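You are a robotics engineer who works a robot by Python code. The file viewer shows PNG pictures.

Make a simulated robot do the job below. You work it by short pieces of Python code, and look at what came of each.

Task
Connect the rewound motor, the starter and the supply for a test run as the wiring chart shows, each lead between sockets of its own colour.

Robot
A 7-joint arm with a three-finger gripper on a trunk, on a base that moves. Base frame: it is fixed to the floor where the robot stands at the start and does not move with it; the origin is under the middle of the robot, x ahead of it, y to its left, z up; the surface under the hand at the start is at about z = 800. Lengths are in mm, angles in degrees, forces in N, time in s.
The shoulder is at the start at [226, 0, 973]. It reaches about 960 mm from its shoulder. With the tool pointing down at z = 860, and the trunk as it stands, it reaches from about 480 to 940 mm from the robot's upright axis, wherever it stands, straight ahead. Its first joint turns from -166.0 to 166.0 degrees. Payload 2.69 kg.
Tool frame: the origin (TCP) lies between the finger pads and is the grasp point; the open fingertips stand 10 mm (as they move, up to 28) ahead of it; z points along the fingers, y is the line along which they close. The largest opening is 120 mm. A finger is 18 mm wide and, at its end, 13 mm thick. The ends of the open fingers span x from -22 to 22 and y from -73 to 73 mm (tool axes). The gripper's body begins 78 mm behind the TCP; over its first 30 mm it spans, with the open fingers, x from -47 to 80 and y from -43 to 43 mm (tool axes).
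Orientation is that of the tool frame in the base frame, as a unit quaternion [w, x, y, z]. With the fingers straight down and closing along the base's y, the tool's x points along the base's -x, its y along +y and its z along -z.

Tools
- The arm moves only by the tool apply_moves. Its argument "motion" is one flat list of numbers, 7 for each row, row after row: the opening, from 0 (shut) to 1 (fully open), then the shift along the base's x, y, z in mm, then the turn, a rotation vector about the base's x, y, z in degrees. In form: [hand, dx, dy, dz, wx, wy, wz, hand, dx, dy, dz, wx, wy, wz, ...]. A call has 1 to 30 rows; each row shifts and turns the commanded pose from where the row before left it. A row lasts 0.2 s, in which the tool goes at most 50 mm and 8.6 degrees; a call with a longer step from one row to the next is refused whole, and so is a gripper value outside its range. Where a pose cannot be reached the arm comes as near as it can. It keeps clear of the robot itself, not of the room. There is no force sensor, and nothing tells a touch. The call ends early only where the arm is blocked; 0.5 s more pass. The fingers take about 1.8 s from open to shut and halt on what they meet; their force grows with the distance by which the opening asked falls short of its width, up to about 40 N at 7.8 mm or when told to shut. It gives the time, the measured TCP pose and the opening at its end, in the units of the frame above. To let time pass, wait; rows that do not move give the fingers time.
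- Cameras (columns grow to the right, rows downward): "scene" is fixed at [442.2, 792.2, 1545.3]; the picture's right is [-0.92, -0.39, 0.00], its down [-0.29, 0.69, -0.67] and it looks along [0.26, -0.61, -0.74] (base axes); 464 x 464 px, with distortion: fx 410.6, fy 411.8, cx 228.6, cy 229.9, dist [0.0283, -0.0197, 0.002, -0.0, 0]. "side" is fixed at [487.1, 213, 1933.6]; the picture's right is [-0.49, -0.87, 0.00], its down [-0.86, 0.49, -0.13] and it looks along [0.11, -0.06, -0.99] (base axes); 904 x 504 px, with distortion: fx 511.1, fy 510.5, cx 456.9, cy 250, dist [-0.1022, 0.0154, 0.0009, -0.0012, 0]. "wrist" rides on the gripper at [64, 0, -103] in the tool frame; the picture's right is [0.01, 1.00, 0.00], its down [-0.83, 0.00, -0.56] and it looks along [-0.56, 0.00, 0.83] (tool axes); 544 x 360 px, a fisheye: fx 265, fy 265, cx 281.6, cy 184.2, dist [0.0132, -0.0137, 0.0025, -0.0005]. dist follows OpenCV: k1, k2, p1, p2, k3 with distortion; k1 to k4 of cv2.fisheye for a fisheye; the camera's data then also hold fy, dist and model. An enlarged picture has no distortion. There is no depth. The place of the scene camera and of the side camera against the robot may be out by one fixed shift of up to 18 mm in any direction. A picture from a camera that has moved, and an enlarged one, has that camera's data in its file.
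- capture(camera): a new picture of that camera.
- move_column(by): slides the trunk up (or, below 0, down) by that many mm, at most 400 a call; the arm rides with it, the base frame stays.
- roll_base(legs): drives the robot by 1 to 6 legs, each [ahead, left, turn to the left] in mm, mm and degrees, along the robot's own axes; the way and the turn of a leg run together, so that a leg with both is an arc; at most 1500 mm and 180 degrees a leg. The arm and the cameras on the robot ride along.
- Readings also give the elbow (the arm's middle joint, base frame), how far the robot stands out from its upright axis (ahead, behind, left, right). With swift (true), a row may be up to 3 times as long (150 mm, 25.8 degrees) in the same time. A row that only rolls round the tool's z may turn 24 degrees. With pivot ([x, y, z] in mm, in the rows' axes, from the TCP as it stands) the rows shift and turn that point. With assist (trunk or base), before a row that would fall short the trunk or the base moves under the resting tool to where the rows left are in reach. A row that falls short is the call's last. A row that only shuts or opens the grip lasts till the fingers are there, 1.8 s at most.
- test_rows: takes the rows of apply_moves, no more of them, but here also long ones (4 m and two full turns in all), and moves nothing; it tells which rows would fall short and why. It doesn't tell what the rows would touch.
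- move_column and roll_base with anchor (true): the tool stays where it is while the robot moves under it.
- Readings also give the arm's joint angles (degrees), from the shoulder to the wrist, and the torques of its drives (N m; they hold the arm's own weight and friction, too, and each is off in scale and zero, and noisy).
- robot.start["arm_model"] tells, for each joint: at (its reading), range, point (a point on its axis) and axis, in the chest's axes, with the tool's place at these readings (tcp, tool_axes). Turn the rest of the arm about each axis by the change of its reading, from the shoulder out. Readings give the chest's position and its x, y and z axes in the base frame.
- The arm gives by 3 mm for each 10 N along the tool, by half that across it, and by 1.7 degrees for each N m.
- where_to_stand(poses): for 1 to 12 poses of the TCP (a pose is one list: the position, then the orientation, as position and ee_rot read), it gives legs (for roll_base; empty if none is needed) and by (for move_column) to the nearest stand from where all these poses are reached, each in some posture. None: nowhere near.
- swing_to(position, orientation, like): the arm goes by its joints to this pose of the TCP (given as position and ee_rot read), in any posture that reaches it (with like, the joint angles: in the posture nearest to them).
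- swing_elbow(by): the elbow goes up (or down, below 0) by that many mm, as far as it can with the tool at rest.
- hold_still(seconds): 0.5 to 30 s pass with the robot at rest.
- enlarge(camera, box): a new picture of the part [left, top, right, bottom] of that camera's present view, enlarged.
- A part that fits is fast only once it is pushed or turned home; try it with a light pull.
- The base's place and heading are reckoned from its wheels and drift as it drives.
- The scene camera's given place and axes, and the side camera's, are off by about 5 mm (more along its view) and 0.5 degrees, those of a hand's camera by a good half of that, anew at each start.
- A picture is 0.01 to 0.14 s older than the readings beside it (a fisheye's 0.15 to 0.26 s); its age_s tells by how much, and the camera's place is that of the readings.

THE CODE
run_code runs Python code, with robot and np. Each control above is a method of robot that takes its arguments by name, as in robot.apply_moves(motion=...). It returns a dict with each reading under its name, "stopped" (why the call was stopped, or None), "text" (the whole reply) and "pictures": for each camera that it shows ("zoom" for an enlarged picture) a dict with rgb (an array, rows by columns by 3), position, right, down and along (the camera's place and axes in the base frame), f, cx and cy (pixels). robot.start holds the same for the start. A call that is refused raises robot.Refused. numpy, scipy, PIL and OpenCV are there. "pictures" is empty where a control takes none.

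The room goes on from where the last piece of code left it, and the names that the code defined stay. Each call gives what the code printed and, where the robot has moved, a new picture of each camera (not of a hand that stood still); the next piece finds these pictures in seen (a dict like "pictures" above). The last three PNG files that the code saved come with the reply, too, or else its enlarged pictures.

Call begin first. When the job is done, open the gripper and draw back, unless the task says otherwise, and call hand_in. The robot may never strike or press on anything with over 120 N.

Request:
begin()

```text
The code runs in /workdir/runs/start0.
time_s: 0.0
position: [553.7, 128.0, 1125.6]
ee_rot: [0.001, 0.001, 1.0, -0.001]
finger_gap: 120.1
joint angles: [42.1, 123.0, -52.8, 98.1, -47.6, 115.2, -102.8]
joint torques: [-0.85, 7.76, 6.13, -3.73, 0.12, -0.16, 0.07]
elbow: [462.8, -176.4, 1188.0]
trunk travel left (down, up): [-550.0, 63.0]
robot x, y, heading: [-0.0, -1.6, 0.2]
stands out: [602.0, 306.0, 306.0, 306.0]
chest position: [125.9, -0.1, 972.9]
chest axes: [[1.0, 0.0, 0.0], [0.0, 1.0, 0.0], [0.0, 0.0, 1.0]]
at 0 s; pictures: scene, wrist, side
```

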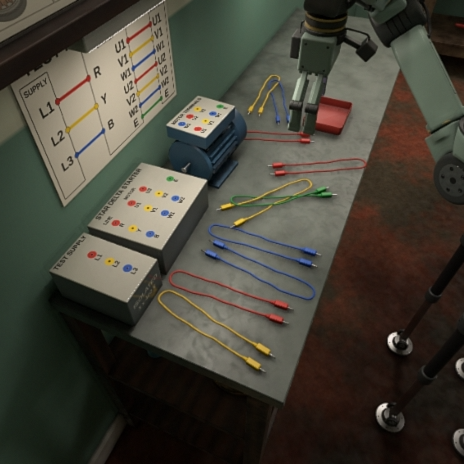

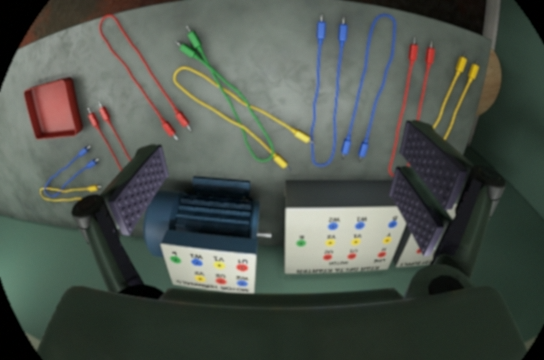

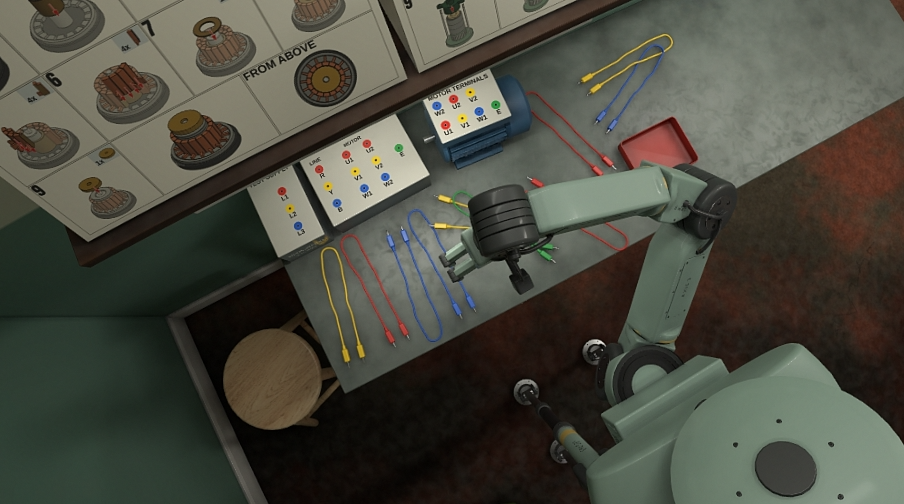

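```python
import cv2
from PIL import Image
print(robot.start.keys())
print(robot.start["arm_model"])
for k,v in robot.start['pictures'].items():
    print(k,{a:b for a,b in v.items() if a!='rgb'})
r=robot.enlarge(camera='scene',box=[0,0,210,210]); Image.fromarray(r['pictures']['zoom']['rgb']).save('a.png')
print({a:b for a,b in r['pictures']['zoom'].items() if a!='rgb'}, r['pictures']['zoom']['rgb'].shape)
r=robot.enlarge(camera='side',box=[240,50,540,280]); Image.fromarray(r['pictures']['zoom']['rgb']).save('b.png')
r=robot.enlarge(camera='scene',box=[140,160,380,400]); Image.fromarray(r['pictures']['zoom']['rgb']).save('c.png')
```

```text
dict_keys(['stopped', 'text', 'time_s', 'position', 'ee_rot', 'finger_gap', 'joint angles', 'joint torques', 'elbow', 'trunk travel left (down, up)', 'robot x, y, heading', 'stands out', 'chest position', 'chest axes', 'pictures', 'arm_model'])
{'at': [42.14, 122.98, -52.76, 98.1, -47.6, 115.16, -102.77], 'range': [[-164.0, 164.0], [-66.0, 124.0], [-147.0, 147.0], [2.0, 147.0], [-164.0, 164.0], [-115.0, 115.0], [-172.0, 172.0]], 'point': [[100.0, 0.0, 100.0], [100.0, 0.0, 0.0], [167.2, -60.8, 58.8], [334.2, -174.0, 213.9], [380.3, -88.0, 284.4], [429.1, 128.1, 388.7], [429.2, 128.1, 318.7]], 'axis': [[0.0, 0.0, -1.0], [-0.671, -0.7415, 0.0], [0.622, -0.5629, 0.5443], [-0.7273, -0.1579, 0.6679], [0.1994, 0.8825, 0.4259], [-0.9754, 0.2206, -0.0005], [0.0006, 0.0006, -1.0]], 'slides': [False, False, False, False, False, False, False], 'tcp': [429.3, 128.2, 153.3], 'tool_axes': [[-1.0, -0.0005, -0.0006], [-0.0005, 1.0, 0.0006], [0.0006, 0.0006, -1.0]]}
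scene {'position': array([ 442.2,  792.2, 1545.3]), 'right': array([-0.9207, -0.3902,  0.    ]), 'down': array([-0.2905,  0.6853, -0.6678]), 'along': array([ 0.2606, -0.6149, -0.7443]), 'f': 410.6, 'cx': 228.6, 'cy': 229.9, 'fy': 411.8, 'dist': array([ 0.0283, -0.0197,  0.002 , -0.    ,  0.    ]), 'model': 'radial', 'age_s': 0.125}
wrist {'position': array([ 492.2,  128. , 1228.6]), 'right': array([-0.0058,  1.    ,  0.0011]), 'down': array([0.8304, 0.0042, 0.5572]), 'along': array([ 0.5572,  0.0041, -0.8304]), 'f': 265.0, 'cx': 281.6, 'cy': 184.2, 'fy': 265.0, 'dist': array([ 0.0132, -0.0137,  0.0025, -0.0005]), 'model': 'fisheye', 'age_s': 0.262}
side {'position': array([ 487.1,  213. , 1933.6]), 'right': array([-0.4906, -0.8714,  0.    ]), 'down': array([-0.8642,  0.4865, -0.128 ]), 'along': array([ 0.1116, -0.0628, -0.9918]), 'f': 511.1, 'cx': 456.9, 'cy': 250.0, 'fy': 510.5, 'dist': array([-0.1022,  0.0154,  0.0009, -0.0012,  0.    ]), 'model': 'radial', 'age_s': 0.116}
{'position': array([ 442.2,  792.2, 1545.3]), 'right': array([-0.9207, -0.3902,  0.    ]), 'down': array([-0.2905,  0.6853, -0.6678]), 'along': array([ 0.2606, -0.6149, -0.7443]), 'f': 913.3, 'cx': 505.1, 'cy': 508.0, 'age_s': 0.125} (464, 464, 3)
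at 0 s; pictures: a.png, b.png, c.png
```

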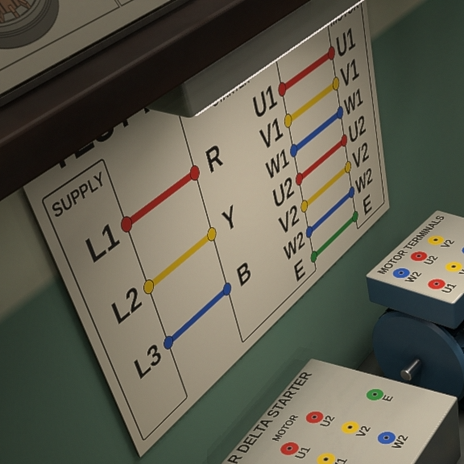

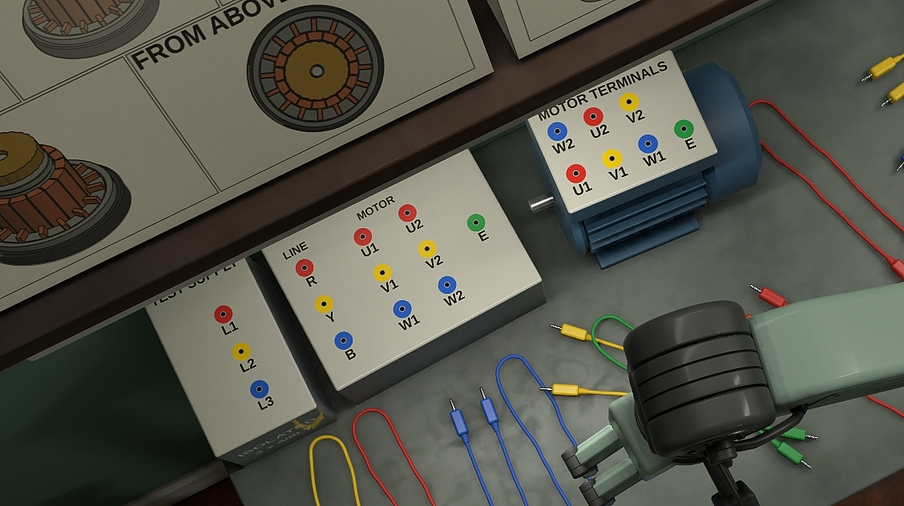

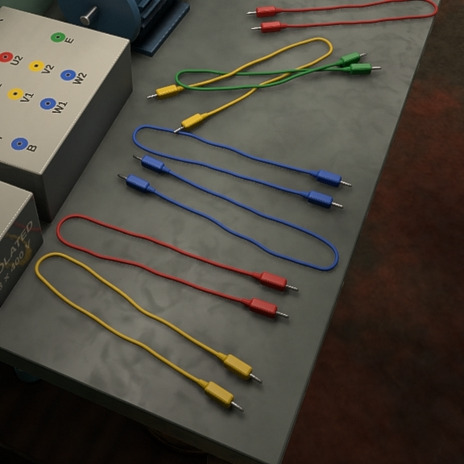

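```python
def zoom(cam,box,name=None):
    r=robot.enlarge(camera=cam,box=[int(round(b)) for b in box]); p=r['pictures']['zoom']
    if name: Image.fromarray(p['rgb']).save(name)
    return p
z=zoom('scene',[85,0,195,130],'a.png')
z=zoom('side',[500,10,730,190],'b.png')
z=zoom('side',[300,190,560,390],'c.png')
```

```text
at 0 s; pictures: a.png, b.png, c.png
```

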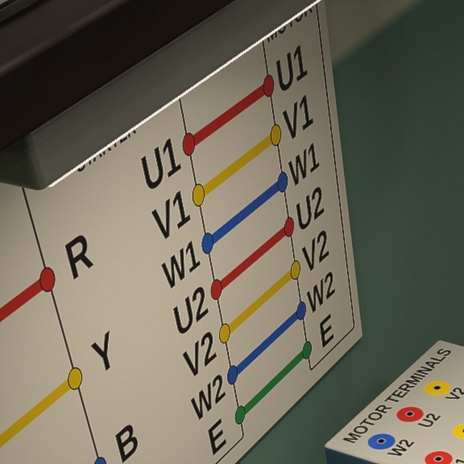

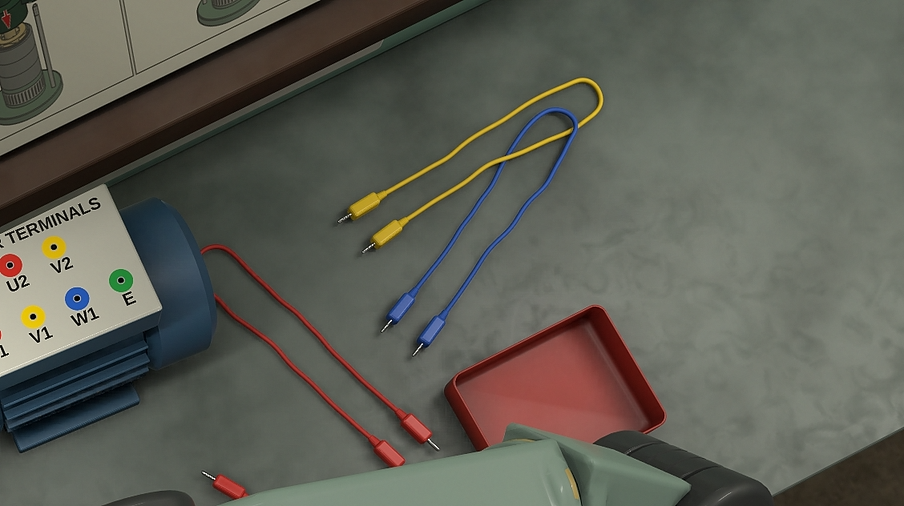

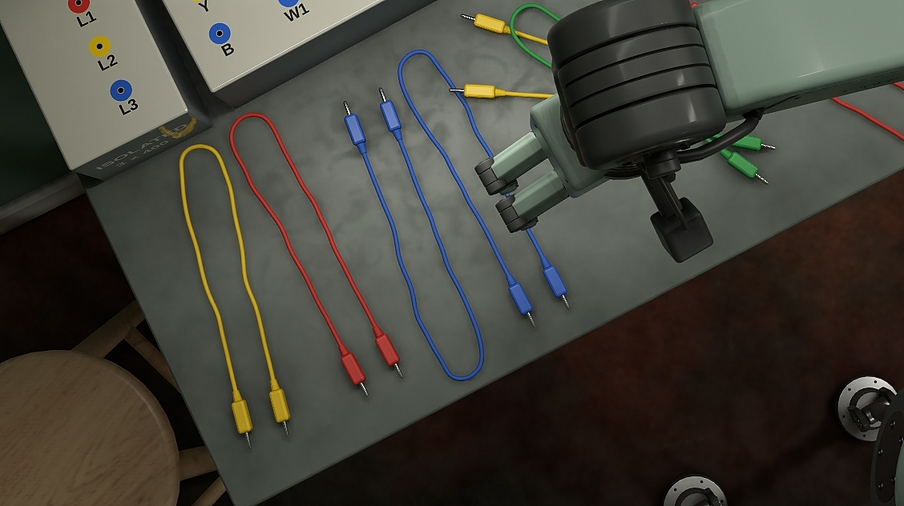

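```python
z=zoom('wrist',[290,0,500,180],'a.png')
z=zoom('wrist',[30,0,320,210],'b.png')
z=zoom('scene',[225,280,305,380],'c.png')
```

```text
at 0 s; pictures: a.png, b.png, c.png
```

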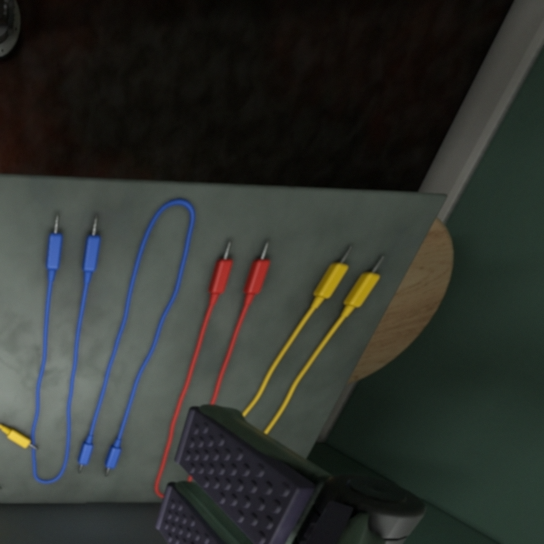

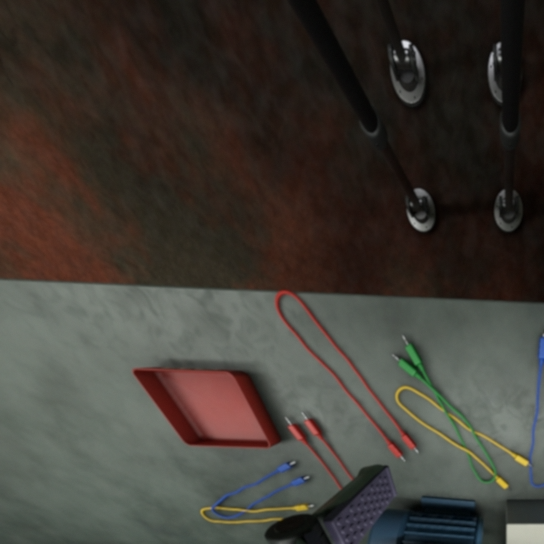

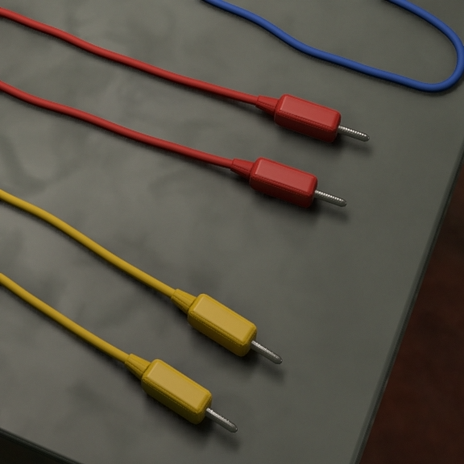

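```python
from scipy.spatial.transform import Rotation as Rot
from scipy.optimize import least_squares
from PIL import ImageDraw
np.set_printoptions(precision=2,suppress=True,linewidth=160)
def Rcam(p):
    M=np.array([p['right'],p['down'],p['along']],float)
    u,s,vt=np.linalg.svd(M); return u@vt
def ray(p,uv):
    uv=np.array(uv,float).reshape(-1,1,2)
    K=np.array([[p['f'],0,p['cx']],[0,p.get('fy',p['f']),p['cy']],[0,0,1.]])
    m=p.get('model')
    if m=='fisheye': n=cv2.fisheye.undistortPoints(uv,K,np.array(p['dist'],float))
    elif m=='radial': n=cv2.undistortPoints(uv,K,np.array(p['dist'],float))
    else: n=cv2.undistortPoints(uv,K,None)
    n=n.reshape(-1,2); d=np.c_[n,np.ones(len(n))]@Rcam(p)
    d/=np.linalg.norm(d,axis=1)[:,None]
    return d[0] if len(d)==1 else d
def proj(p,X):
    X=np.array(X,float).reshape(-1,3); c=(X-p['position'])@Rcam(p).T
    K=np.array([[p['f'],0,p['cx']],[0,p.get('fy',p['f']),p['cy']],[0,0,1.]])
    m=p.get('model')
    if m=='fisheye':
        r=np.hypot(c[:,0],c[:,1]); th=np.arctan2(r,c[:,2]); k=p['dist']
        td=th*(1+k[0]*th**2+k[1]*th**4+k[2]*th**6+k[3]*th**8); r=np.maximum(r,1e-9)
        uv=np.c_[K[0,0]*td*c[:,0]/r+K[0,2],K[1,1]*td*c[:,1]/r+K[1,2]]
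    else:
        uv=cv2.projectPoints(c.reshape(-1,1,3),np.zeros(3),np.zeros(3),K,np.array(p['dist'],float) if m=='radial' else None)[0].reshape(-1,2)
    return uv[0] if len(uv)==1 else uv
def onz(p,uv,z):
    d=ray(p,uv); d2=np.atleast_2d(d); t=(z-p['position'][2])/d2[:,2]; X=p['position']+d2*t[:,None]
    return X[0] if d.ndim==1 else X
def tri(obs):
    A=np.zeros((3,3));b=np.zeros(3);L=[]
    for p,uv in obs:
        d=ray(p,uv);M=np.eye(3)-np.outer(d,d);A+=M;b+=M@p['position'];L.append((M,p['position']))
    X=np.linalg.solve(A,b); return X,np.array([np.linalg.norm(M@(X-c)) for M,c in L])
S0=robot.start['pictures']
zs=zoom('side',[240,50,540,280]); zc=zoom('scene',[40,85,250,295],'a.png')
side_px=dict(L1=(223,314),L2=(241,351),L3=(259,389),R=(304,268),Y=(324,304),B=(343,341),sU1=(362,237),sV1=(382,273),sW1=(402,309),sU2=(407,213),sV2=(427,249),sW2=(447,285),sE=(476,223),mW2=(557,131),mU2=(593,116),mV2=(629,102),mU1=(576,173),mV1=(612,159),mW1=(648,144),mE=(684,129))
sc_px=dict(L1=(92,255),L3=(127,268),R=(116,223),B=(150,234),sU1=(134,203),sW1=(167,213),sE=(171,179),mU1=(197,130),mW2=(181,124),mE=(221,107))
for k,v in sc_px.items(): print(k,*tri([(zs,side_px[k]),(S0['scene'],v)]))
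print(tri([(S0['side'],(345,392)),(S0['scene'],(284,403))]))
```

```text
L1 [906.25 412.45 874.92] [3.88 3.88]
L3 [819.83 414.85 878.27] [3.74 3.74]
R [907.32 319.9  879.45] [4.36 4.36]
B [821.47 320.04 881.12] [4.07 4.07]
sU1 [903.83 253.61 883.17] [2.45 2.45]
sW1 [818.5  253.19 884.3 ] [2.09 2.09]
sE [862.41 148.   884.2 ] [4.49 4.49]
mU1 [831.44  50.57 969.88] [7.05 7.05]
mW2 [875.32  46.87 972.46] [7.81 7.81]
mE [816.58 -56.55 975.13] [6.02 6.02]
(array([457.74, 510.34, 788.3 ]), array([3.75, 3.75]))
at 0 s; pictures: a.png
```

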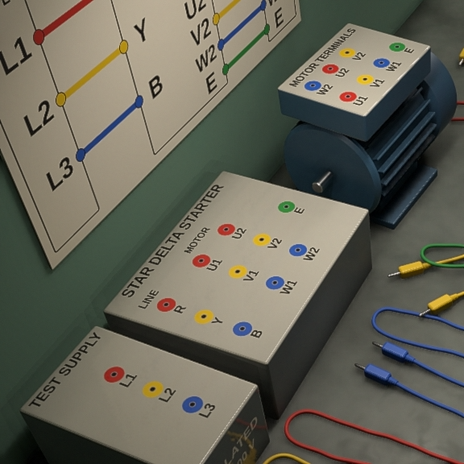

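```python
for z in [1150,1200,1250,1300,1350,1400]:
    print(z,onz(S0['side'],[(82,265),(400,114),(630,5)],z).round(0).tolist(),onz(S0['scene'],[(3,84),(130,12)],z).round(0).tolist())
r=robot.apply_moves(motion=[0.12,0,0,0,0,0,0]); print(r['text']); print(r.keys())
z=zoom('scene',[270,20,380,140],'a.png')
z=zoom('wrist',[150,100,420,360],'b.png')
```

```text
1150 [[853.0, 706.0, 1150.0], [814.0, 135.0, 1150.0], [800.0, -304.0, 1150.0]] [[1115.0, 292.0, 1150.0], [1081.0, -97.0, 1150.0]]
1200 [[830.0, 675.0, 1200.0], [793.0, 140.0, 1200.0], [780.0, -271.0, 1200.0]] [[1029.0, 355.0, 1200.0], [1000.0, 15.0, 1200.0]]
1250 [[807.0, 643.0, 1250.0], [772.0, 145.0, 1250.0], [760.0, -238.0, 1250.0]] [[944.0, 419.0, 1250.0], [919.0, 128.0, 1250.0]]
1300 [[783.0, 612.0, 1300.0], [751.0, 150.0, 1300.0], [740.0, -205.0, 1300.0]] [[859.0, 482.0, 1300.0], [838.0, 240.0, 1300.0]]
1350 [[760.0, 581.0, 1350.0], [730.0, 155.0, 1350.0], [720.0, -172.0, 1350.0]] [[774.0, 545.0, 1350.0], [758.0, 353.0, 1350.0]]
1400 [[736.0, 549.0, 1400.0], [709.0, 160.0, 1400.0], [700.0, -139.0, 1400.0]] [[689.0, 608.0, 1400.0], [677.0, 465.0, 1400.0]]
time_s: 1.6
position: [553.6, 128.1, 1125.6]
ee_rot: [0.001, 0.0, 1.0, 0.0]
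finger_gap: 14.3
joint angles: [42.1, 123.0, -52.7, 98.1, -47.6, 115.2, -102.8]
joint torques: [-1.02, 7.41, 5.87, -3.78, 0.12, -0.15, 0.1]
elbow: [462.8, -176.4, 1188.0]
joints allow a turn about the tool's z of: [270.0, -70.0]
trunk travel left (down, up): [-550.0, 63.0]
robot x, y, heading: [-0.0, -1.6, 0.2]
stands out: [602.0, 306.0, 306.0, 306.0]
chest position: [125.9, -0.1, 972.9]
chest axes: [[1.0, 0.0, 0.0], [0.0, 1.0, 0.0], [0.0, 0.0, 1.0]]
dict_keys(['stopped', 'text', 'time_s', 'position', 'ee_rot', 'finger_gap', 'joint angles', 'joint torques', 'elbow', "joints allow a turn about the tool's z of", 'trunk travel left (down, up)', 'robot x, y, heading', 'stands out', 'chest position', 'chest axes', 'pictures'])
at 2 s; pictures: scene, wrist, side, a.png, b.png
```

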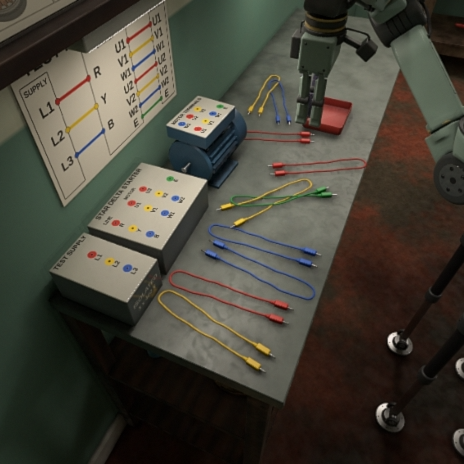

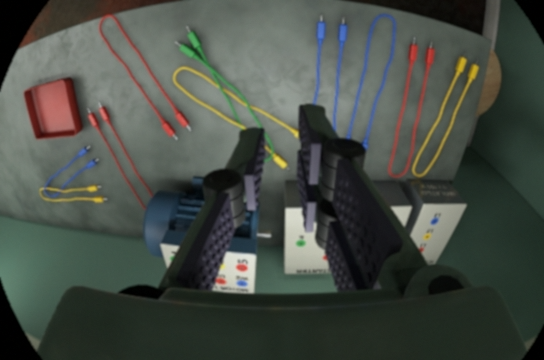

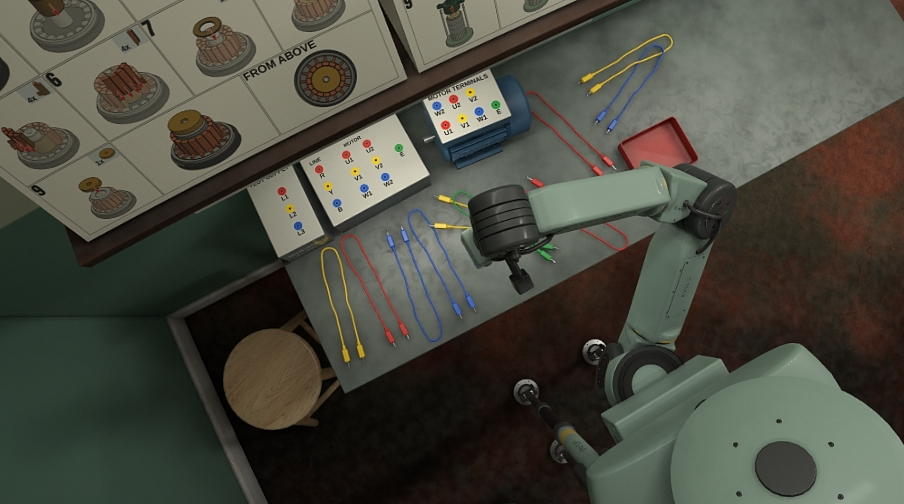

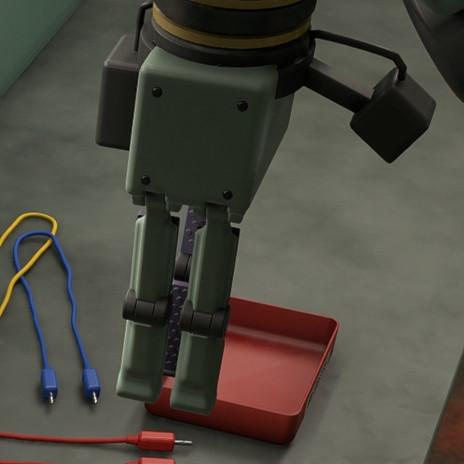

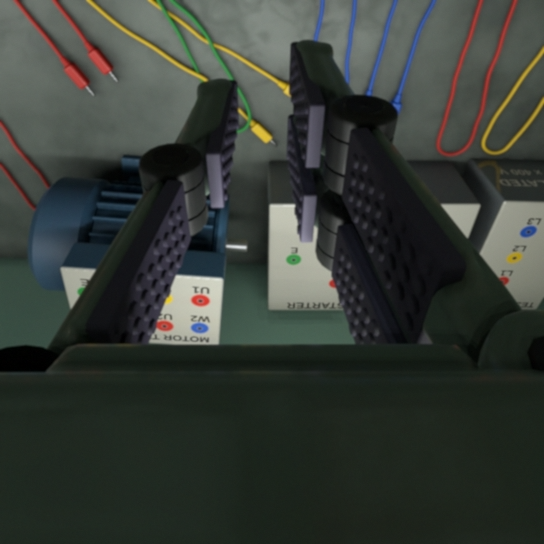

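```python
def q2R(q): return Rot.from_quat([q[1],q[2],q[3],q[0]]).as_matrix()
def R2q(R):
    q=Rot.from_matrix(R).as_quat(); return [float(q[3]),float(q[0]),float(q[1]),float(q[2])]
def onplane(p,uv,P0,n):
    d=np.atleast_2d(ray(p,uv)); t=((P0-p['position'])@n)/(d@n); return p['position']+d*t[:,None]
P=np.array(r['position']);R=q2R(r['ee_rot'])
zs_=zoom('scene',[270,20,380,140]); zw=zoom('wrist',[150,100,420,360])
X=onplane(zs_,[(117,394),(155,401),(171,406),(211,413),(143,307),(205,321),(127,193),(243,210)],P+R[:,1]*20,R[:,1]); print((X-P)@R)
X=onplane(zw,[(236,82),(222,151),(222,207)],P-R[:,1]*7.15,R[:,1]); print((X-P)@R)
X=onplane(zw,[(291,44),(307,106),(307,166),(288,117),(301,240)],P+R[:,1]*7.15,R[:,1]); print((X-P)@R)
for uv,x in [((236,82),9),((291,44),22),((288,117),-4),((307,106),22),((307,166),22),((222,151),9),((222,207),9)]:
    print(uv,(onplane(zw,[uv],P+R[:,0]*x,R[:,0])-P)@R)
print(robot.apply_moves.__doc__)
```

```text
[[-29.39  20.     8.27]
 [-11.09  20.     7.31]
 [ -3.3   20.     7.98]
 [ 15.54  20.     6.78]
 [-23.26  20.   -38.46]
 [  5.17  20.   -38.2 ]
 [-37.34  20.   -88.99]
 [ 12.45  20.   -91.55]]
[[ 18.29  -7.15   3.86]
 [ 22.82  -7.15 -40.3 ]
 [ 14.07  -7.15 -45.59]]
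[[ 31.22   7.15  -3.64]
 [ 33.89   7.15 -44.71]
 [ 26.23   7.15 -50.25]
 [ 11.75   7.15  -4.5 ]
 [ 10.24   7.15 -50.09]]
(236, 82) [[ 9.   -8.69 26.97]]
(291, 44) [[22.    9.34 26.84]]
(288, 117) [[-4.    9.42 26.86]]
(307, 106) [[ 22.    10.25 -19.36]]
(307, 166) [[ 22.     8.01 -43.87]]
(222, 151) [[  9.    -9.72 -17.74]]
(222, 207) [[  9.    -7.92 -39.41]]
None
at 2 s; pictures: 017_zoom.png, 018_zoom.png
```

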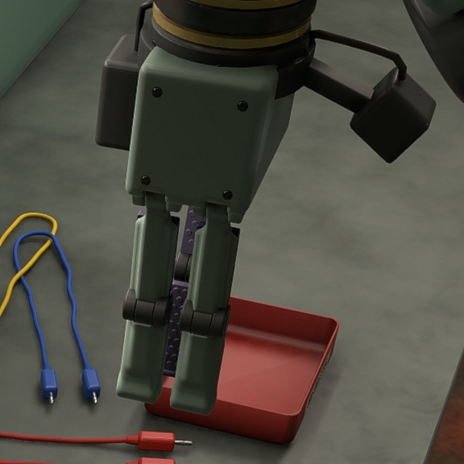

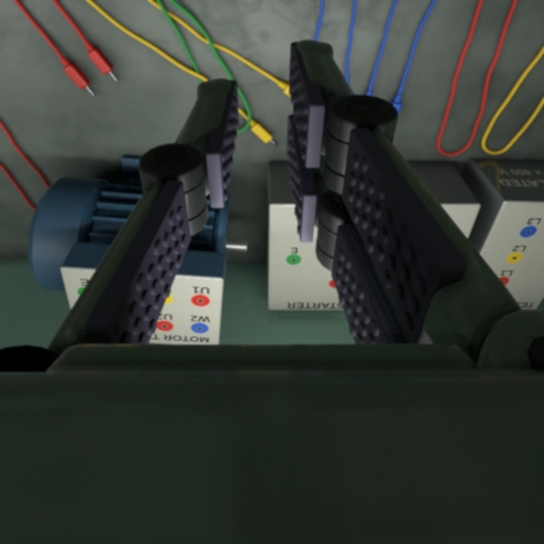

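```python
AM=robot.start['arm_model']
Q0=np.array(AM['at']);AX=np.array(AM['axis'],float);AX/=np.linalg.norm(AX,axis=1)[:,None];PT=np.array(AM['point'],float);RNG=np.array(AM['range'])
T0=np.array(AM['tcp']);R0=np.array(AM['tool_axes']).T
def fk(q,chest=np.array([125.9,-0.1,972.9]),full=False):
    Rm=np.eye(3);t=np.zeros(3);pts=[];axs=[]
    for i in range(7):
        pts.append(Rm@PT[i]+t+chest);axs.append(Rm@AX[i])
        Ri=Rot.from_rotvec(AX[i]*np.radians(q[i]-Q0[i])).as_matrix()
        t=t+Rm@(PT[i]-Ri@PT[i]);Rm=Rm@Ri
    p=Rm@T0+t+chest;Rt=Rm@R0
    return (p,Rt,np.array(pts),np.array(axs)) if full else (p,Rt)
def ik(p,Rt,q0,chest=np.array([125.9,-0.1,972.9]),it=60,center=0.0):
    q=np.array(q0,float)
    for k in range(it):
        pp,RR,pts,axs=fk(q,chest,True)
        e=np.r_[p-pp,300*Rot.from_matrix(Rt@RR.T).as_rotvec()]
        J=np.r_[np.cross(axs,pp-pts).T,300*axs.T]
        Jp=J.T@np.linalg.inv(J@J.T+25*np.eye(6))
        dq=Jp@e
        if center:
            mid=RNG.mean(1);h=(RNG[:,1]-RNG[:,0])/2;g=-((q-mid)/h)**5
            dq+=center*(np.eye(7)-Jp@J)@g*(k<it-8)
        dq=np.degrees(dq);m=np.abs(dq).max()
        if m>15:dq*=15/m
        q=np.clip(q+dq,RNG[:,0],RNG[:,1])
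        if np.abs(e).max()<0.05 and not center:break
    pp,RR=fk(q,chest)
    return q,np.linalg.norm(p-pp)+300*np.linalg.norm(Rot.from_matrix(Rt@RR.T).as_rotvec())
ST={'r':r,'g':0.12}
def upd(r):
    ST['r']=r;return r
def pose():
    r=ST['r'];return np.array(r['position'],float),q2R(r['ee_rot'])
def brief():
    r=ST['r'];print('pos',r['position'],'q',r['ee_rot'],'gap',r['finger_gap'],'J',r['joint angles'],'elbow',r['elbow'],'chest',r['chest position'],'base',r['robot x, y, heading'],'stopped',r['stopped'])
def rows_to(p0,Ra,p1,Rb,g,step=40,astep=7):
    dv=Rot.from_matrix(Rb@Ra.T).as_rotvec(degrees=True);dp=np.array(p1,float)-p0
    n=int(max(1,np.ceil(np.linalg.norm(dp)/step),np.ceil(np.linalg.norm(dv)/astep)))
    return [[g,*(dp/n),*(dv/n)] for i in range(n)]
def run_rows(rows,**kw):
    for i in range(0,len(rows),30):
        r=upd(robot.apply_moves(motion=[float(x) for row in rows[i:i+30] for x in row],**kw))
        if r['stopped']: print('STOPPED',r['stopped']); return False
    return True
def goto(p=None,Rb=None,g=None,step=40,astep=7,fix=0):
    p0,Ra=pose()
    if p is None:p=p0
    if Rb is None:Rb=Ra
    if g is not None:ST['g']=g
    ok=run_rows(rows_to(p0,Ra,p,Rb,ST['g'],step,astep))
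    for k in range(fix):
        if not ok:break
        p0,Ra=pose()
        if np.linalg.norm(p0-p)<0.25 and Rot.from_matrix(Rb@Ra.T).magnitude()<0.003:break
        ok=run_rows(rows_to(p0,Ra,p,Rb,ST['g'],step,astep))
    p0,Ra=pose();e=np.linalg.norm(p0-p);ea=np.degrees(Rot.from_matrix(Rb@Ra.T).magnitude())
    if e>2 or ea>1: print('off by',p0-p,ea)
    return ok and e<5 and ea<2
def grip(g):
    ST['g']=g;return run_rows([[g,0,0,0,0,0,0]])
def Rz(a):return Rot.from_euler('z',a,degrees=True).as_matrix()
def Ry(a):return Rot.from_euler('y',a,degrees=True).as_matrix()
def Rx(a):return Rot.from_euler('x',a,degrees=True).as_matrix()
RD=np.array([[-1,0,0],[0,1,0],[0,0,-1.]])
print(fk(r['joint angles']))
# lead lengths from the side view
zA=zoom('side',[300,190,560,390]);zB=zoom('side',[500,10,730,190])
def plen(p,pts):
    X=onz(p,pts,792);return np.linalg.norm(np.diff(X,axis=0),axis=1).sum().round(),X[0].round(),X[-1].round()
print('yel',plen(zA,[(238,400),(222,325),(200,270),(182,180),(187,152),(203,147),(222,160),(238,215),(246,290),(277,388)]))
print('red',plen(zA,[(348,355),(290,250),(250,185),(232,140),(240,118),(262,117),(285,150),(330,245),(382,335)]))
print('blu',plen(zA,[(360,145),(395,230),(410,300),(440,365),(462,379),(482,358),(475,320),(435,235),(396,132)]))
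print('syel',plen(zB,[(378,198),(450,155),(530,100),(580,79),(598,88),(601,105),(585,125),(490,165),(402,225)]))
print('sblu',plen(zB,[(411,295),(490,190),(520,130),(550,110),(575,120),(572,140),(545,188),(490,252),(441,317)]))
print('sred',plen(zB,[(405,417),(320,340),(240,265),(215,247),(195,260),(215,297),(280,355),(378,442)]))
print('body',plen(zA,[(238,401),(245,432)]),'pin',plen(zA,[(245,432),(249,448)]),'w',plen(zA,[(233,418),(249,414)]))
```

```text
(array([ 554.87,  128.29, 1126.53]), array([[-1., -0.,  0.],
       [-0.,  1.,  0.],
       [-0.,  0., -1.]]))
yel (np.float64(476.0), array([545., 466., 792.]), array([537., 431., 792.]))
red (np.float64(488.0), array([532., 363., 792.]), array([533., 328., 792.]))
blu (np.float64(477.0), array([692., 264., 792.]), array([686., 230., 792.]))
syel (np.float64(479.0), array([ 826., -351.,  792.]), array([ 793., -357.,  792.]))
sblu (np.float64(479.0), array([ 733., -329.,  792.]), array([ 702., -342.,  792.]))
sred (np.float64(485.0), array([ 639., -265.,  792.]), array([ 632., -233.,  792.]))
body (np.float64(28.0), array([544., 466., 792.]), array([518., 473., 792.])) pin (np.float64(14.0), array([518., 473., 792.]), array([504., 477., 792.])) w (np.float64(14.0), array([533., 477., 792.]), array([530., 463., 792.]))
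at 2 s; pictures: 019_zoom.png, 020_zoom.png
```

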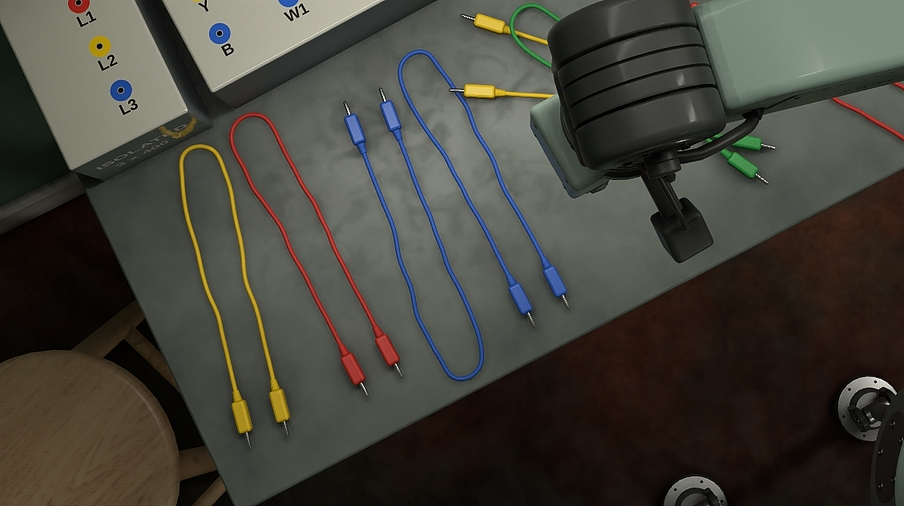

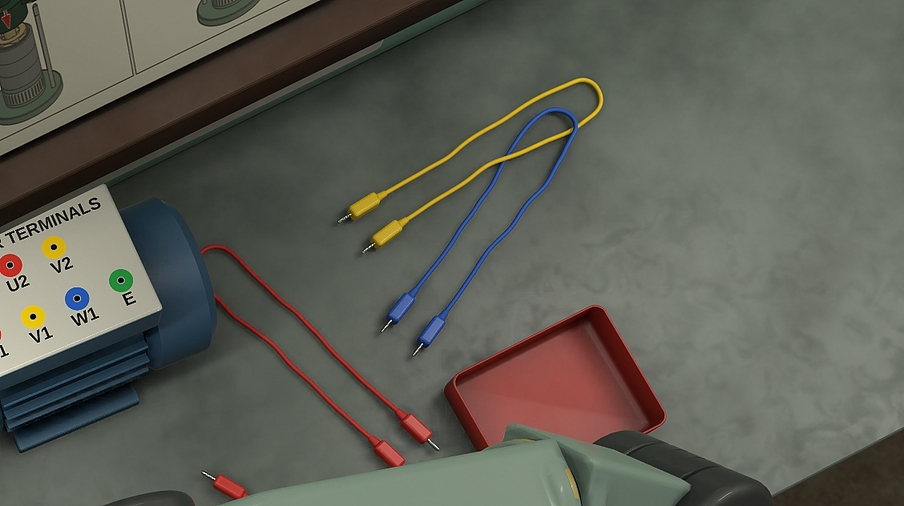

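```python
def test(p,Rb,frm=None):
    p0,Ra=pose() if frm is None else frm
    rows=rows_to(p0,Ra,p,Rb,ST['g'],100,20)
    t=robot.test_rows(motion=[float(x) for row in rows for x in row]);return t['text']
print(test([760,270,1010],RD))
goto([760,270,1010],RD,g=1.0);brief()
c=robot.capture(camera='wrist');print(c.keys());print(c['text'])
```

```text
every row is in reach
off by [1.7 2.1 0.4] 0.5842995316732679
pos [761.7, 272.1, 1010.4] q [-0.004, 0.001, 1.0, -0.003] gap 119.8 J [5.5, 114.2, -83.1, 58.9, -71.7, 108.4, -122.1] elbow [554.2, 3.5, 1126.6] chest [125.7, -0.3, 972.9] base [-0.0, -1.6, 0.2] stopped None
dict_keys(['stopped', 'text', 'taken', 'pictures'])
taken
at 3 s; pictures: scene, wrist, side
```

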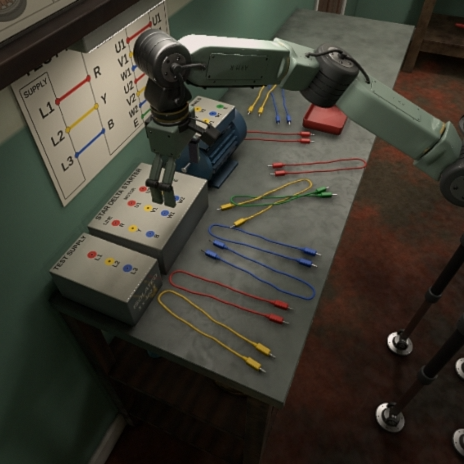

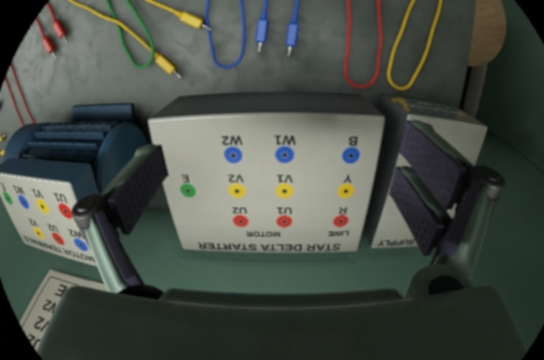

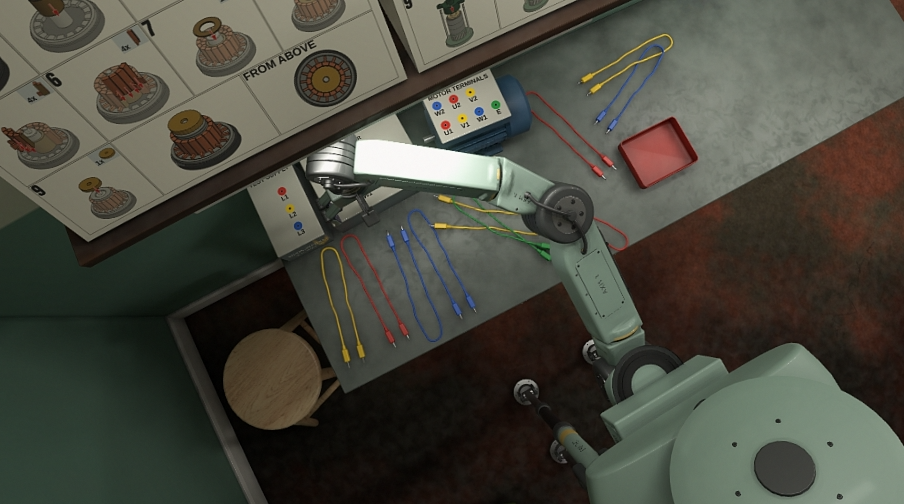

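```python
z=zoom('wrist',[165,120,375,250],'a.png');print({a:b for a,b in z.items() if a!='rgb'},z['rgb'].shape)
z=zoom('wrist',[255,125,315,185],'b.png');print({a:b for a,b in z.items() if a!='rgb'},z['rgb'].shape)
w=seen['wrist'];print({a:b for a,b in w.items() if a!='rgb'})
P,R=pose();print((w['position']-P)@R,Rcam(w)@R)
z=zoom('scene',[30,0,190,110],'c.png')
```

```text
{'position': array([ 700.1,  271.4, 1113.4]), 'right': array([-0.  ,  1.  , -0.01]), 'down': array([0.84, 0.  , 0.55]), 'along': array([ 0.55, -0.01, -0.84]), 'f': 636.0, 'cx': 305.1, 'cy': 269.6, 'age_s': 0.243} (544, 544, 3)
{'position': array([ 700.1,  271.4, 1113.4]), 'right': array([-0.  ,  1.  , -0.01]), 'down': array([0.84, 0.  , 0.55]), 'along': array([ 0.55, -0.01, -0.84]), 'f': 2029.4, 'cx': 244.9, 'cy': 500.4, 'age_s': 0.243} (544, 544, 3)
{'position': array([ 700.1,  271.4, 1113.4]), 'right': array([-0.  ,  1.  , -0.01]), 'down': array([0.84, 0.  , 0.55]), 'along': array([ 0.55, -0.01, -0.84]), 'f': 265.0, 'cx': 281.6, 'cy': 184.2, 'fy': 265.0, 'dist': array([ 0.01, -0.01,  0.  , -0.  ]), 'model': 'fisheye', 'age_s': 0.243}
[  62.42   -1.44 -102.5 ] [[ 0.    1.    0.  ]
 [-0.83  0.   -0.56]
 [-0.56  0.    0.83]]
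at 3 s; pictures: a.png, b.png, c.png
```

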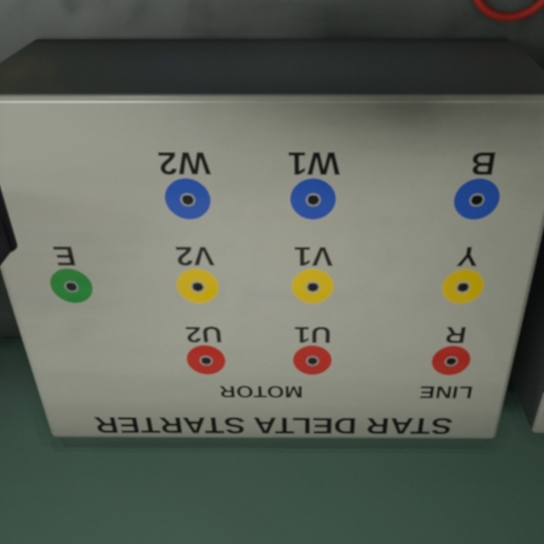

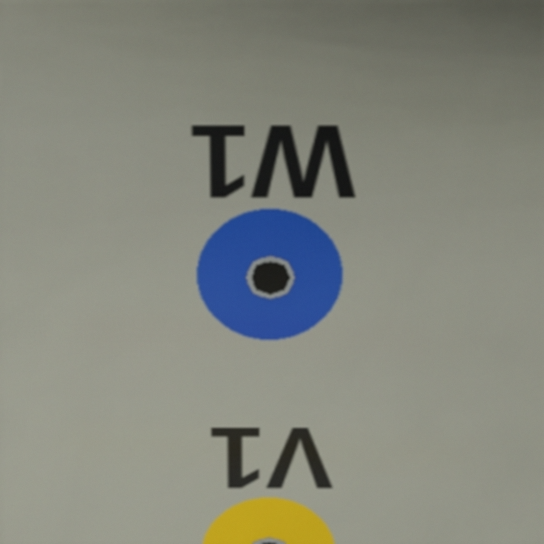

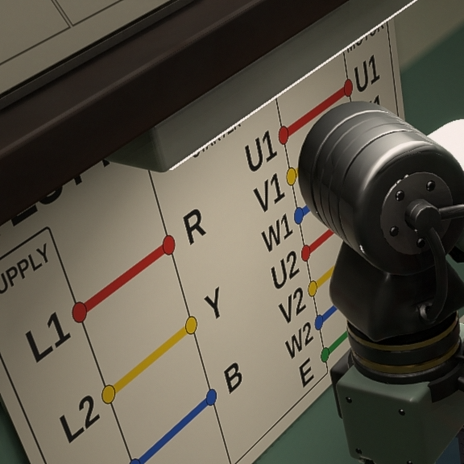

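```python
np.set_printoptions(precision=3,suppress=True,linewidth=170)
SOCK={}
for k,v in side_px.items():
    SOCK[k]=onz(zs,v,{'L':878,'m':972}.get(k[0],882))
COL={k:('r' if k in('L1','R') or 'U' in k else 'y' if k in('L2','Y') or 'V' in k else 'g' if 'E' in k else 'b') for k in SOCK}
def cmask(rgb,c):
    h=cv2.cvtColor(rgb,cv2.COLOR_RGB2HSV).astype(int);H,S,V=h[...,0],h[...,1],h[...,2]
    if c=='r':return ((H<8)|(H>170))&(S>120)&(V>55)
    if c=='y':return (H>17)&(H<33)&(S>130)&(V>60)
    if c=='b':return (H>103)&(H<122)&(S>115)&(V>55)
    if c=='g':return (H>55)&(H<78)&(S>115)&(V>45)
def discs(p,c,zpl):
    m=cmask(p['rgb'],c).astype(np.uint8)
    cs,_=cv2.findContours(m,cv2.RETR_EXTERNAL,cv2.CHAIN_APPROX_NONE);out=[]
    for k in cs:
        k=k[:,0,:].astype(float)
        if len(k)<14 or k.min()<1 or k[:,0].max()>m.shape[1]-2 or k[:,1].max()>m.shape[0]-2:continue
        X=onz(p,k,zpl)[:,:2]
        A=np.c_[2*X,np.ones(len(X))];s=np.linalg.lstsq(A,(X**2).sum(1),rcond=None)[0];rad=np.sqrt(s[2]+s[0]**2+s[1]**2)
        res=np.std(np.linalg.norm(X-s[:2],axis=1))
        if 6.5<rad<11.5 and res<0.7: out.append((np.r_[s[:2],zpl],rad,res))
    return out
CAL=[]
def boxaround(p,X,pad):
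    uv=np.atleast_2d(proj(p,X));lo=uv.min(0)-pad;hi=uv.max(0)+pad
    H,W=p['rgb'].shape[:2]
    return [max(0,lo[0]),max(0,lo[1]),min(W,hi[0]),min(H,hi[1])]
GROUPS=[['L1','L2','L3'],['R','Y','B'],['sU1','sV1','sW1','sU2','sV2','sW2'],['sE'],['mW2','mU2','mV2','mU1','mV1','mW1','mE']]
def calview():
    upd(robot.hold_still(seconds=0.5))
    w=robot.capture(camera='wrist')['pictures']['wrist'];P,R=pose();obs={}
    for G in GROUPS:
        uv=np.atleast_2d(proj(w,[SOCK[k] for k in G]));G=[k for k,u in zip(G,uv) if 70<u[0]<490 and 15<u[1]<285]
        if not G:continue
        z=zoom('wrist',boxaround(w,[SOCK[k] for k in G],30))
        for k in G:
            d=[x for x in discs(z,COL[k],SOCK[k][2]) if np.linalg.norm(x[0]-SOCK[k])<19]
            if d:
                d=min(d,key=lambda x:np.linalg.norm(x[0]-SOCK[k]));v=Rcam(z)@(d[0]-z['position']);obs[k]=(v/np.linalg.norm(v),d[0],d[1],d[2])
    CAL.append(dict(P=P,R=R,C=w['position'].copy(),Rc=Rcam(w),obs=obs,J=ST['r']['joint angles'],chest=ST['r']['chest position']))
    print(P,(w['position']-P)@R,Rot.from_matrix(Rcam(w)@R).as_rotvec(degrees=True),list(obs))
    return obs
o=calview()
for k,v in o.items():print(k,v[1],round(v[2],2),round(v[3],2),SOCK[k])
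```

```text
[ 763.3  269.9 1008.8] [  62.518    0.559 -103.854] [ 26.501  26.453 -86.872] ['R', 'B', 'sU1', 'sV1', 'sW1', 'sU2', 'sV2', 'sW2', 'sE']
R [901.152 336.928 882.   ] 9.0 0.09 [901.893 318.031 882.   ]
B [814.692 336.447 882.   ] 9.02 0.07 [817.113 318.623 882.   ]
sU1 [901.736 270.073 882.   ] 9.05 0.09 [901.796 252.845 882.   ]
sV1 [858.413 269.849 882.   ] 9.12 0.08 [859.268 252.758 882.   ]
sW1 [815.097 269.647 882.   ] 9.05 0.07 [817.11  252.672 882.   ]
sU2 [902.053 218.571 882.   ] 9.06 0.09 [901.673 201.955 882.   ]
sV2 [858.731 218.395 882.   ] 9.12 0.08 [859.022 202.091 882.   ]
sW2 [815.394 218.196 882.   ] 9.04 0.07 [816.742 202.225 882.   ]
sE [859.143 161.827 882.   ] 9.1 0.05 [858.63  146.648 882.   ]
at 4 s; pictures: scene, wrist, side, 031_zoom.png, 032_zoom.png, 033_zoom.png
```

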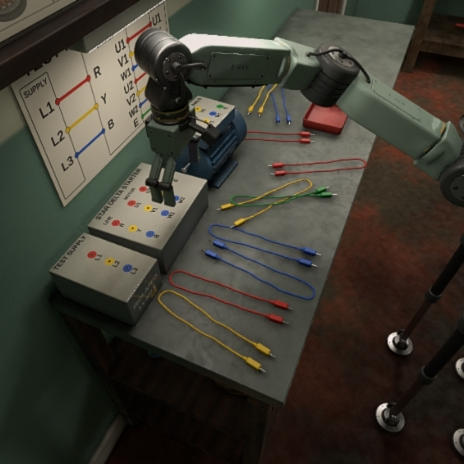

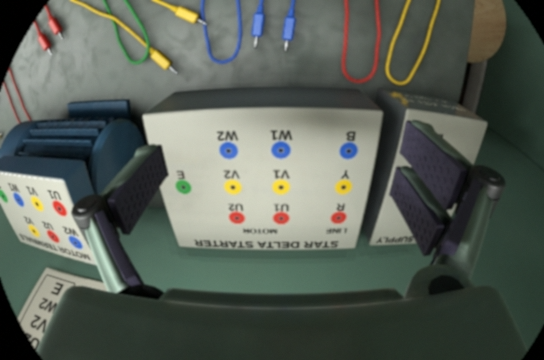

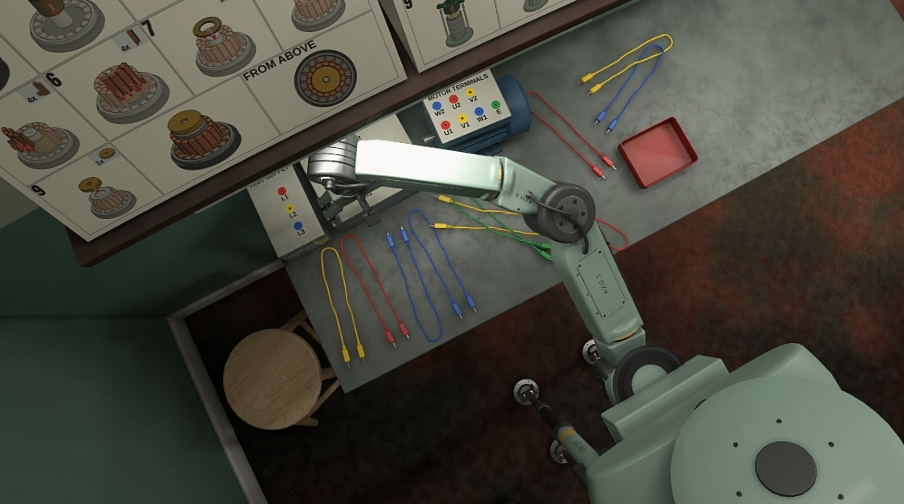

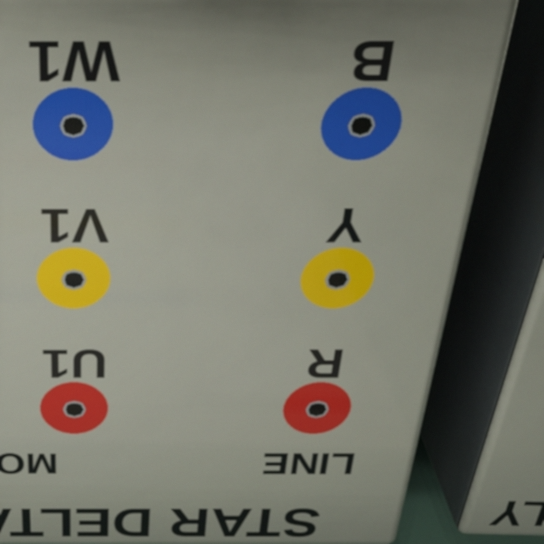

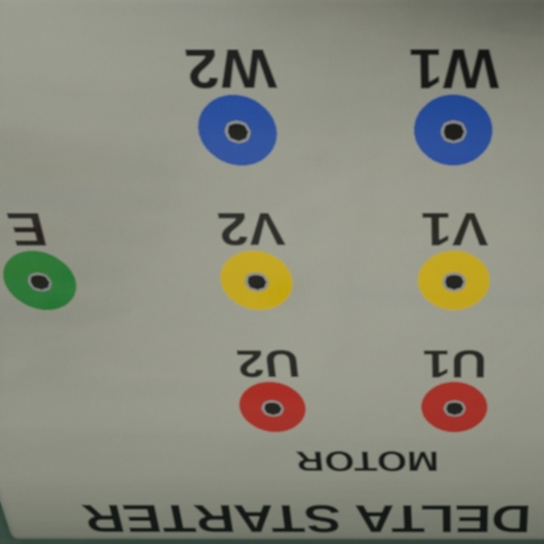

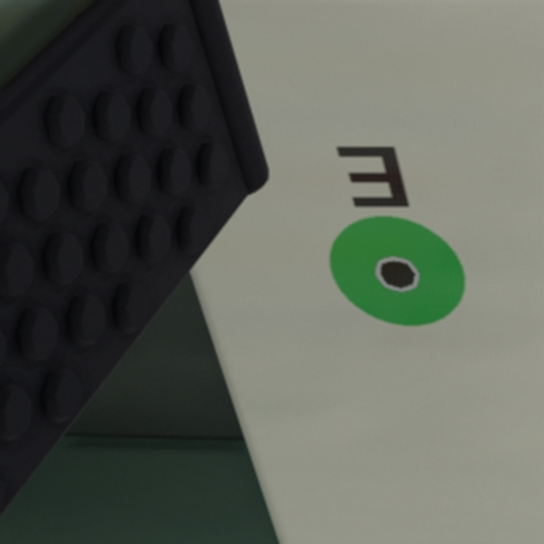

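```python
def blank():
    Image.new('RGB',(8,8)).save('n.png')
for i in range(5):
    if i<3: upd(robot.hold_still(seconds=1.0))
    else: run_rows([[1,0,0,0,0,0,0]])
    w=robot.capture(camera='wrist')['pictures']['wrist'];P,R=pose()
    d=discs(w,'b',882)
    print(P,ST['r']['ee_rot'],w['position'],w['along'],w['right'],ST['r']['joint angles'],ST['r']['chest position'],[x[0][:2] for x in d][:1])
print(ST['r']['text'])
```

```text
[ 763.3  269.9 1008.8] [-0.002, 0.001, 1.0, -0.002] [ 701.1  270.9 1112.9] [ 0.553 -0.002 -0.833] [-0.003  1.    -0.005] [5.7, 114.2, -83.0, 59.1, -71.9, 108.1, -122.1] [125.9, -0.1, 972.9] [array([813.803, 335.516])]
[ 763.3  269.9 1008.8] [-0.002, 0.001, 1.0, -0.002] [ 701.2  270.9 1112.9] [ 0.553 -0.002 -0.833] [-0.003  1.    -0.004] [5.7, 114.2, -83.0, 59.1, -71.9, 108.1, -122.1] [125.9, -0.1, 972.9] [array([813.896, 335.544])]
[ 763.3  269.9 1008.8] [-0.002, 0.001, 1.0, -0.002] [ 701.2  270.9 1112.9] [ 0.553 -0.002 -0.833] [-0.003  1.    -0.004] [5.7, 114.2, -83.0, 59.1, -71.9, 108.1, -122.1] [125.9, -0.1, 972.9] [array([813.908, 335.523])]
[ 763.3  269.9 1008.8] [-0.002, 0.001, 1.0, -0.002] [ 701.2  270.9 1112.9] [ 0.553 -0.002 -0.833] [-0.003  1.    -0.005] [5.7, 114.2, -83.0, 59.1, -71.9, 108.1, -122.1] [125.9, -0.1, 972.9] [array([813.867, 335.528])]
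[ 763.3  269.9 1008.8] [-0.002, 0.001, 1.0, -0.002] [ 701.1  270.9 1112.9] [ 0.553 -0.002 -0.833] [-0.003  1.    -0.004] [5.7, 114.2, -83.0, 59.1, -71.9, 108.1, -122.1] [125.9, -0.1, 972.9] [array([813.808, 335.523])]
time_s: 7.4
position: [763.3, 269.9, 1008.8]
ee_rot: [-0.002, 0.001, 1.0, -0.002]
finger_gap: 119.8
joint angles: [5.7, 114.2, -83.0, 59.1, -71.9, 108.1, -122.1]
joint torques: [-0.66, 14.0, 6.52, -1.99, 0.16, -0.14, 0.05]
elbow: [552.0, 3.1, 1124.4]
joints allow a turn about the tool's z of: [290.0, -50.0]
trunk travel left (down, up): [-550.0, 63.0]
robot x, y, heading: [-0.0, -1.6, 0.2]
stands out: [814.0, 306.0, 353.0, 306.0]
chest position: [125.9, -0.1, 972.9]
chest axes: [[1.0, 0.0, 0.0], [0.0, 1.0, 0.0], [0.0, 0.0, 1.0]]
at 7 s; pictures: scene, wrist, side
```

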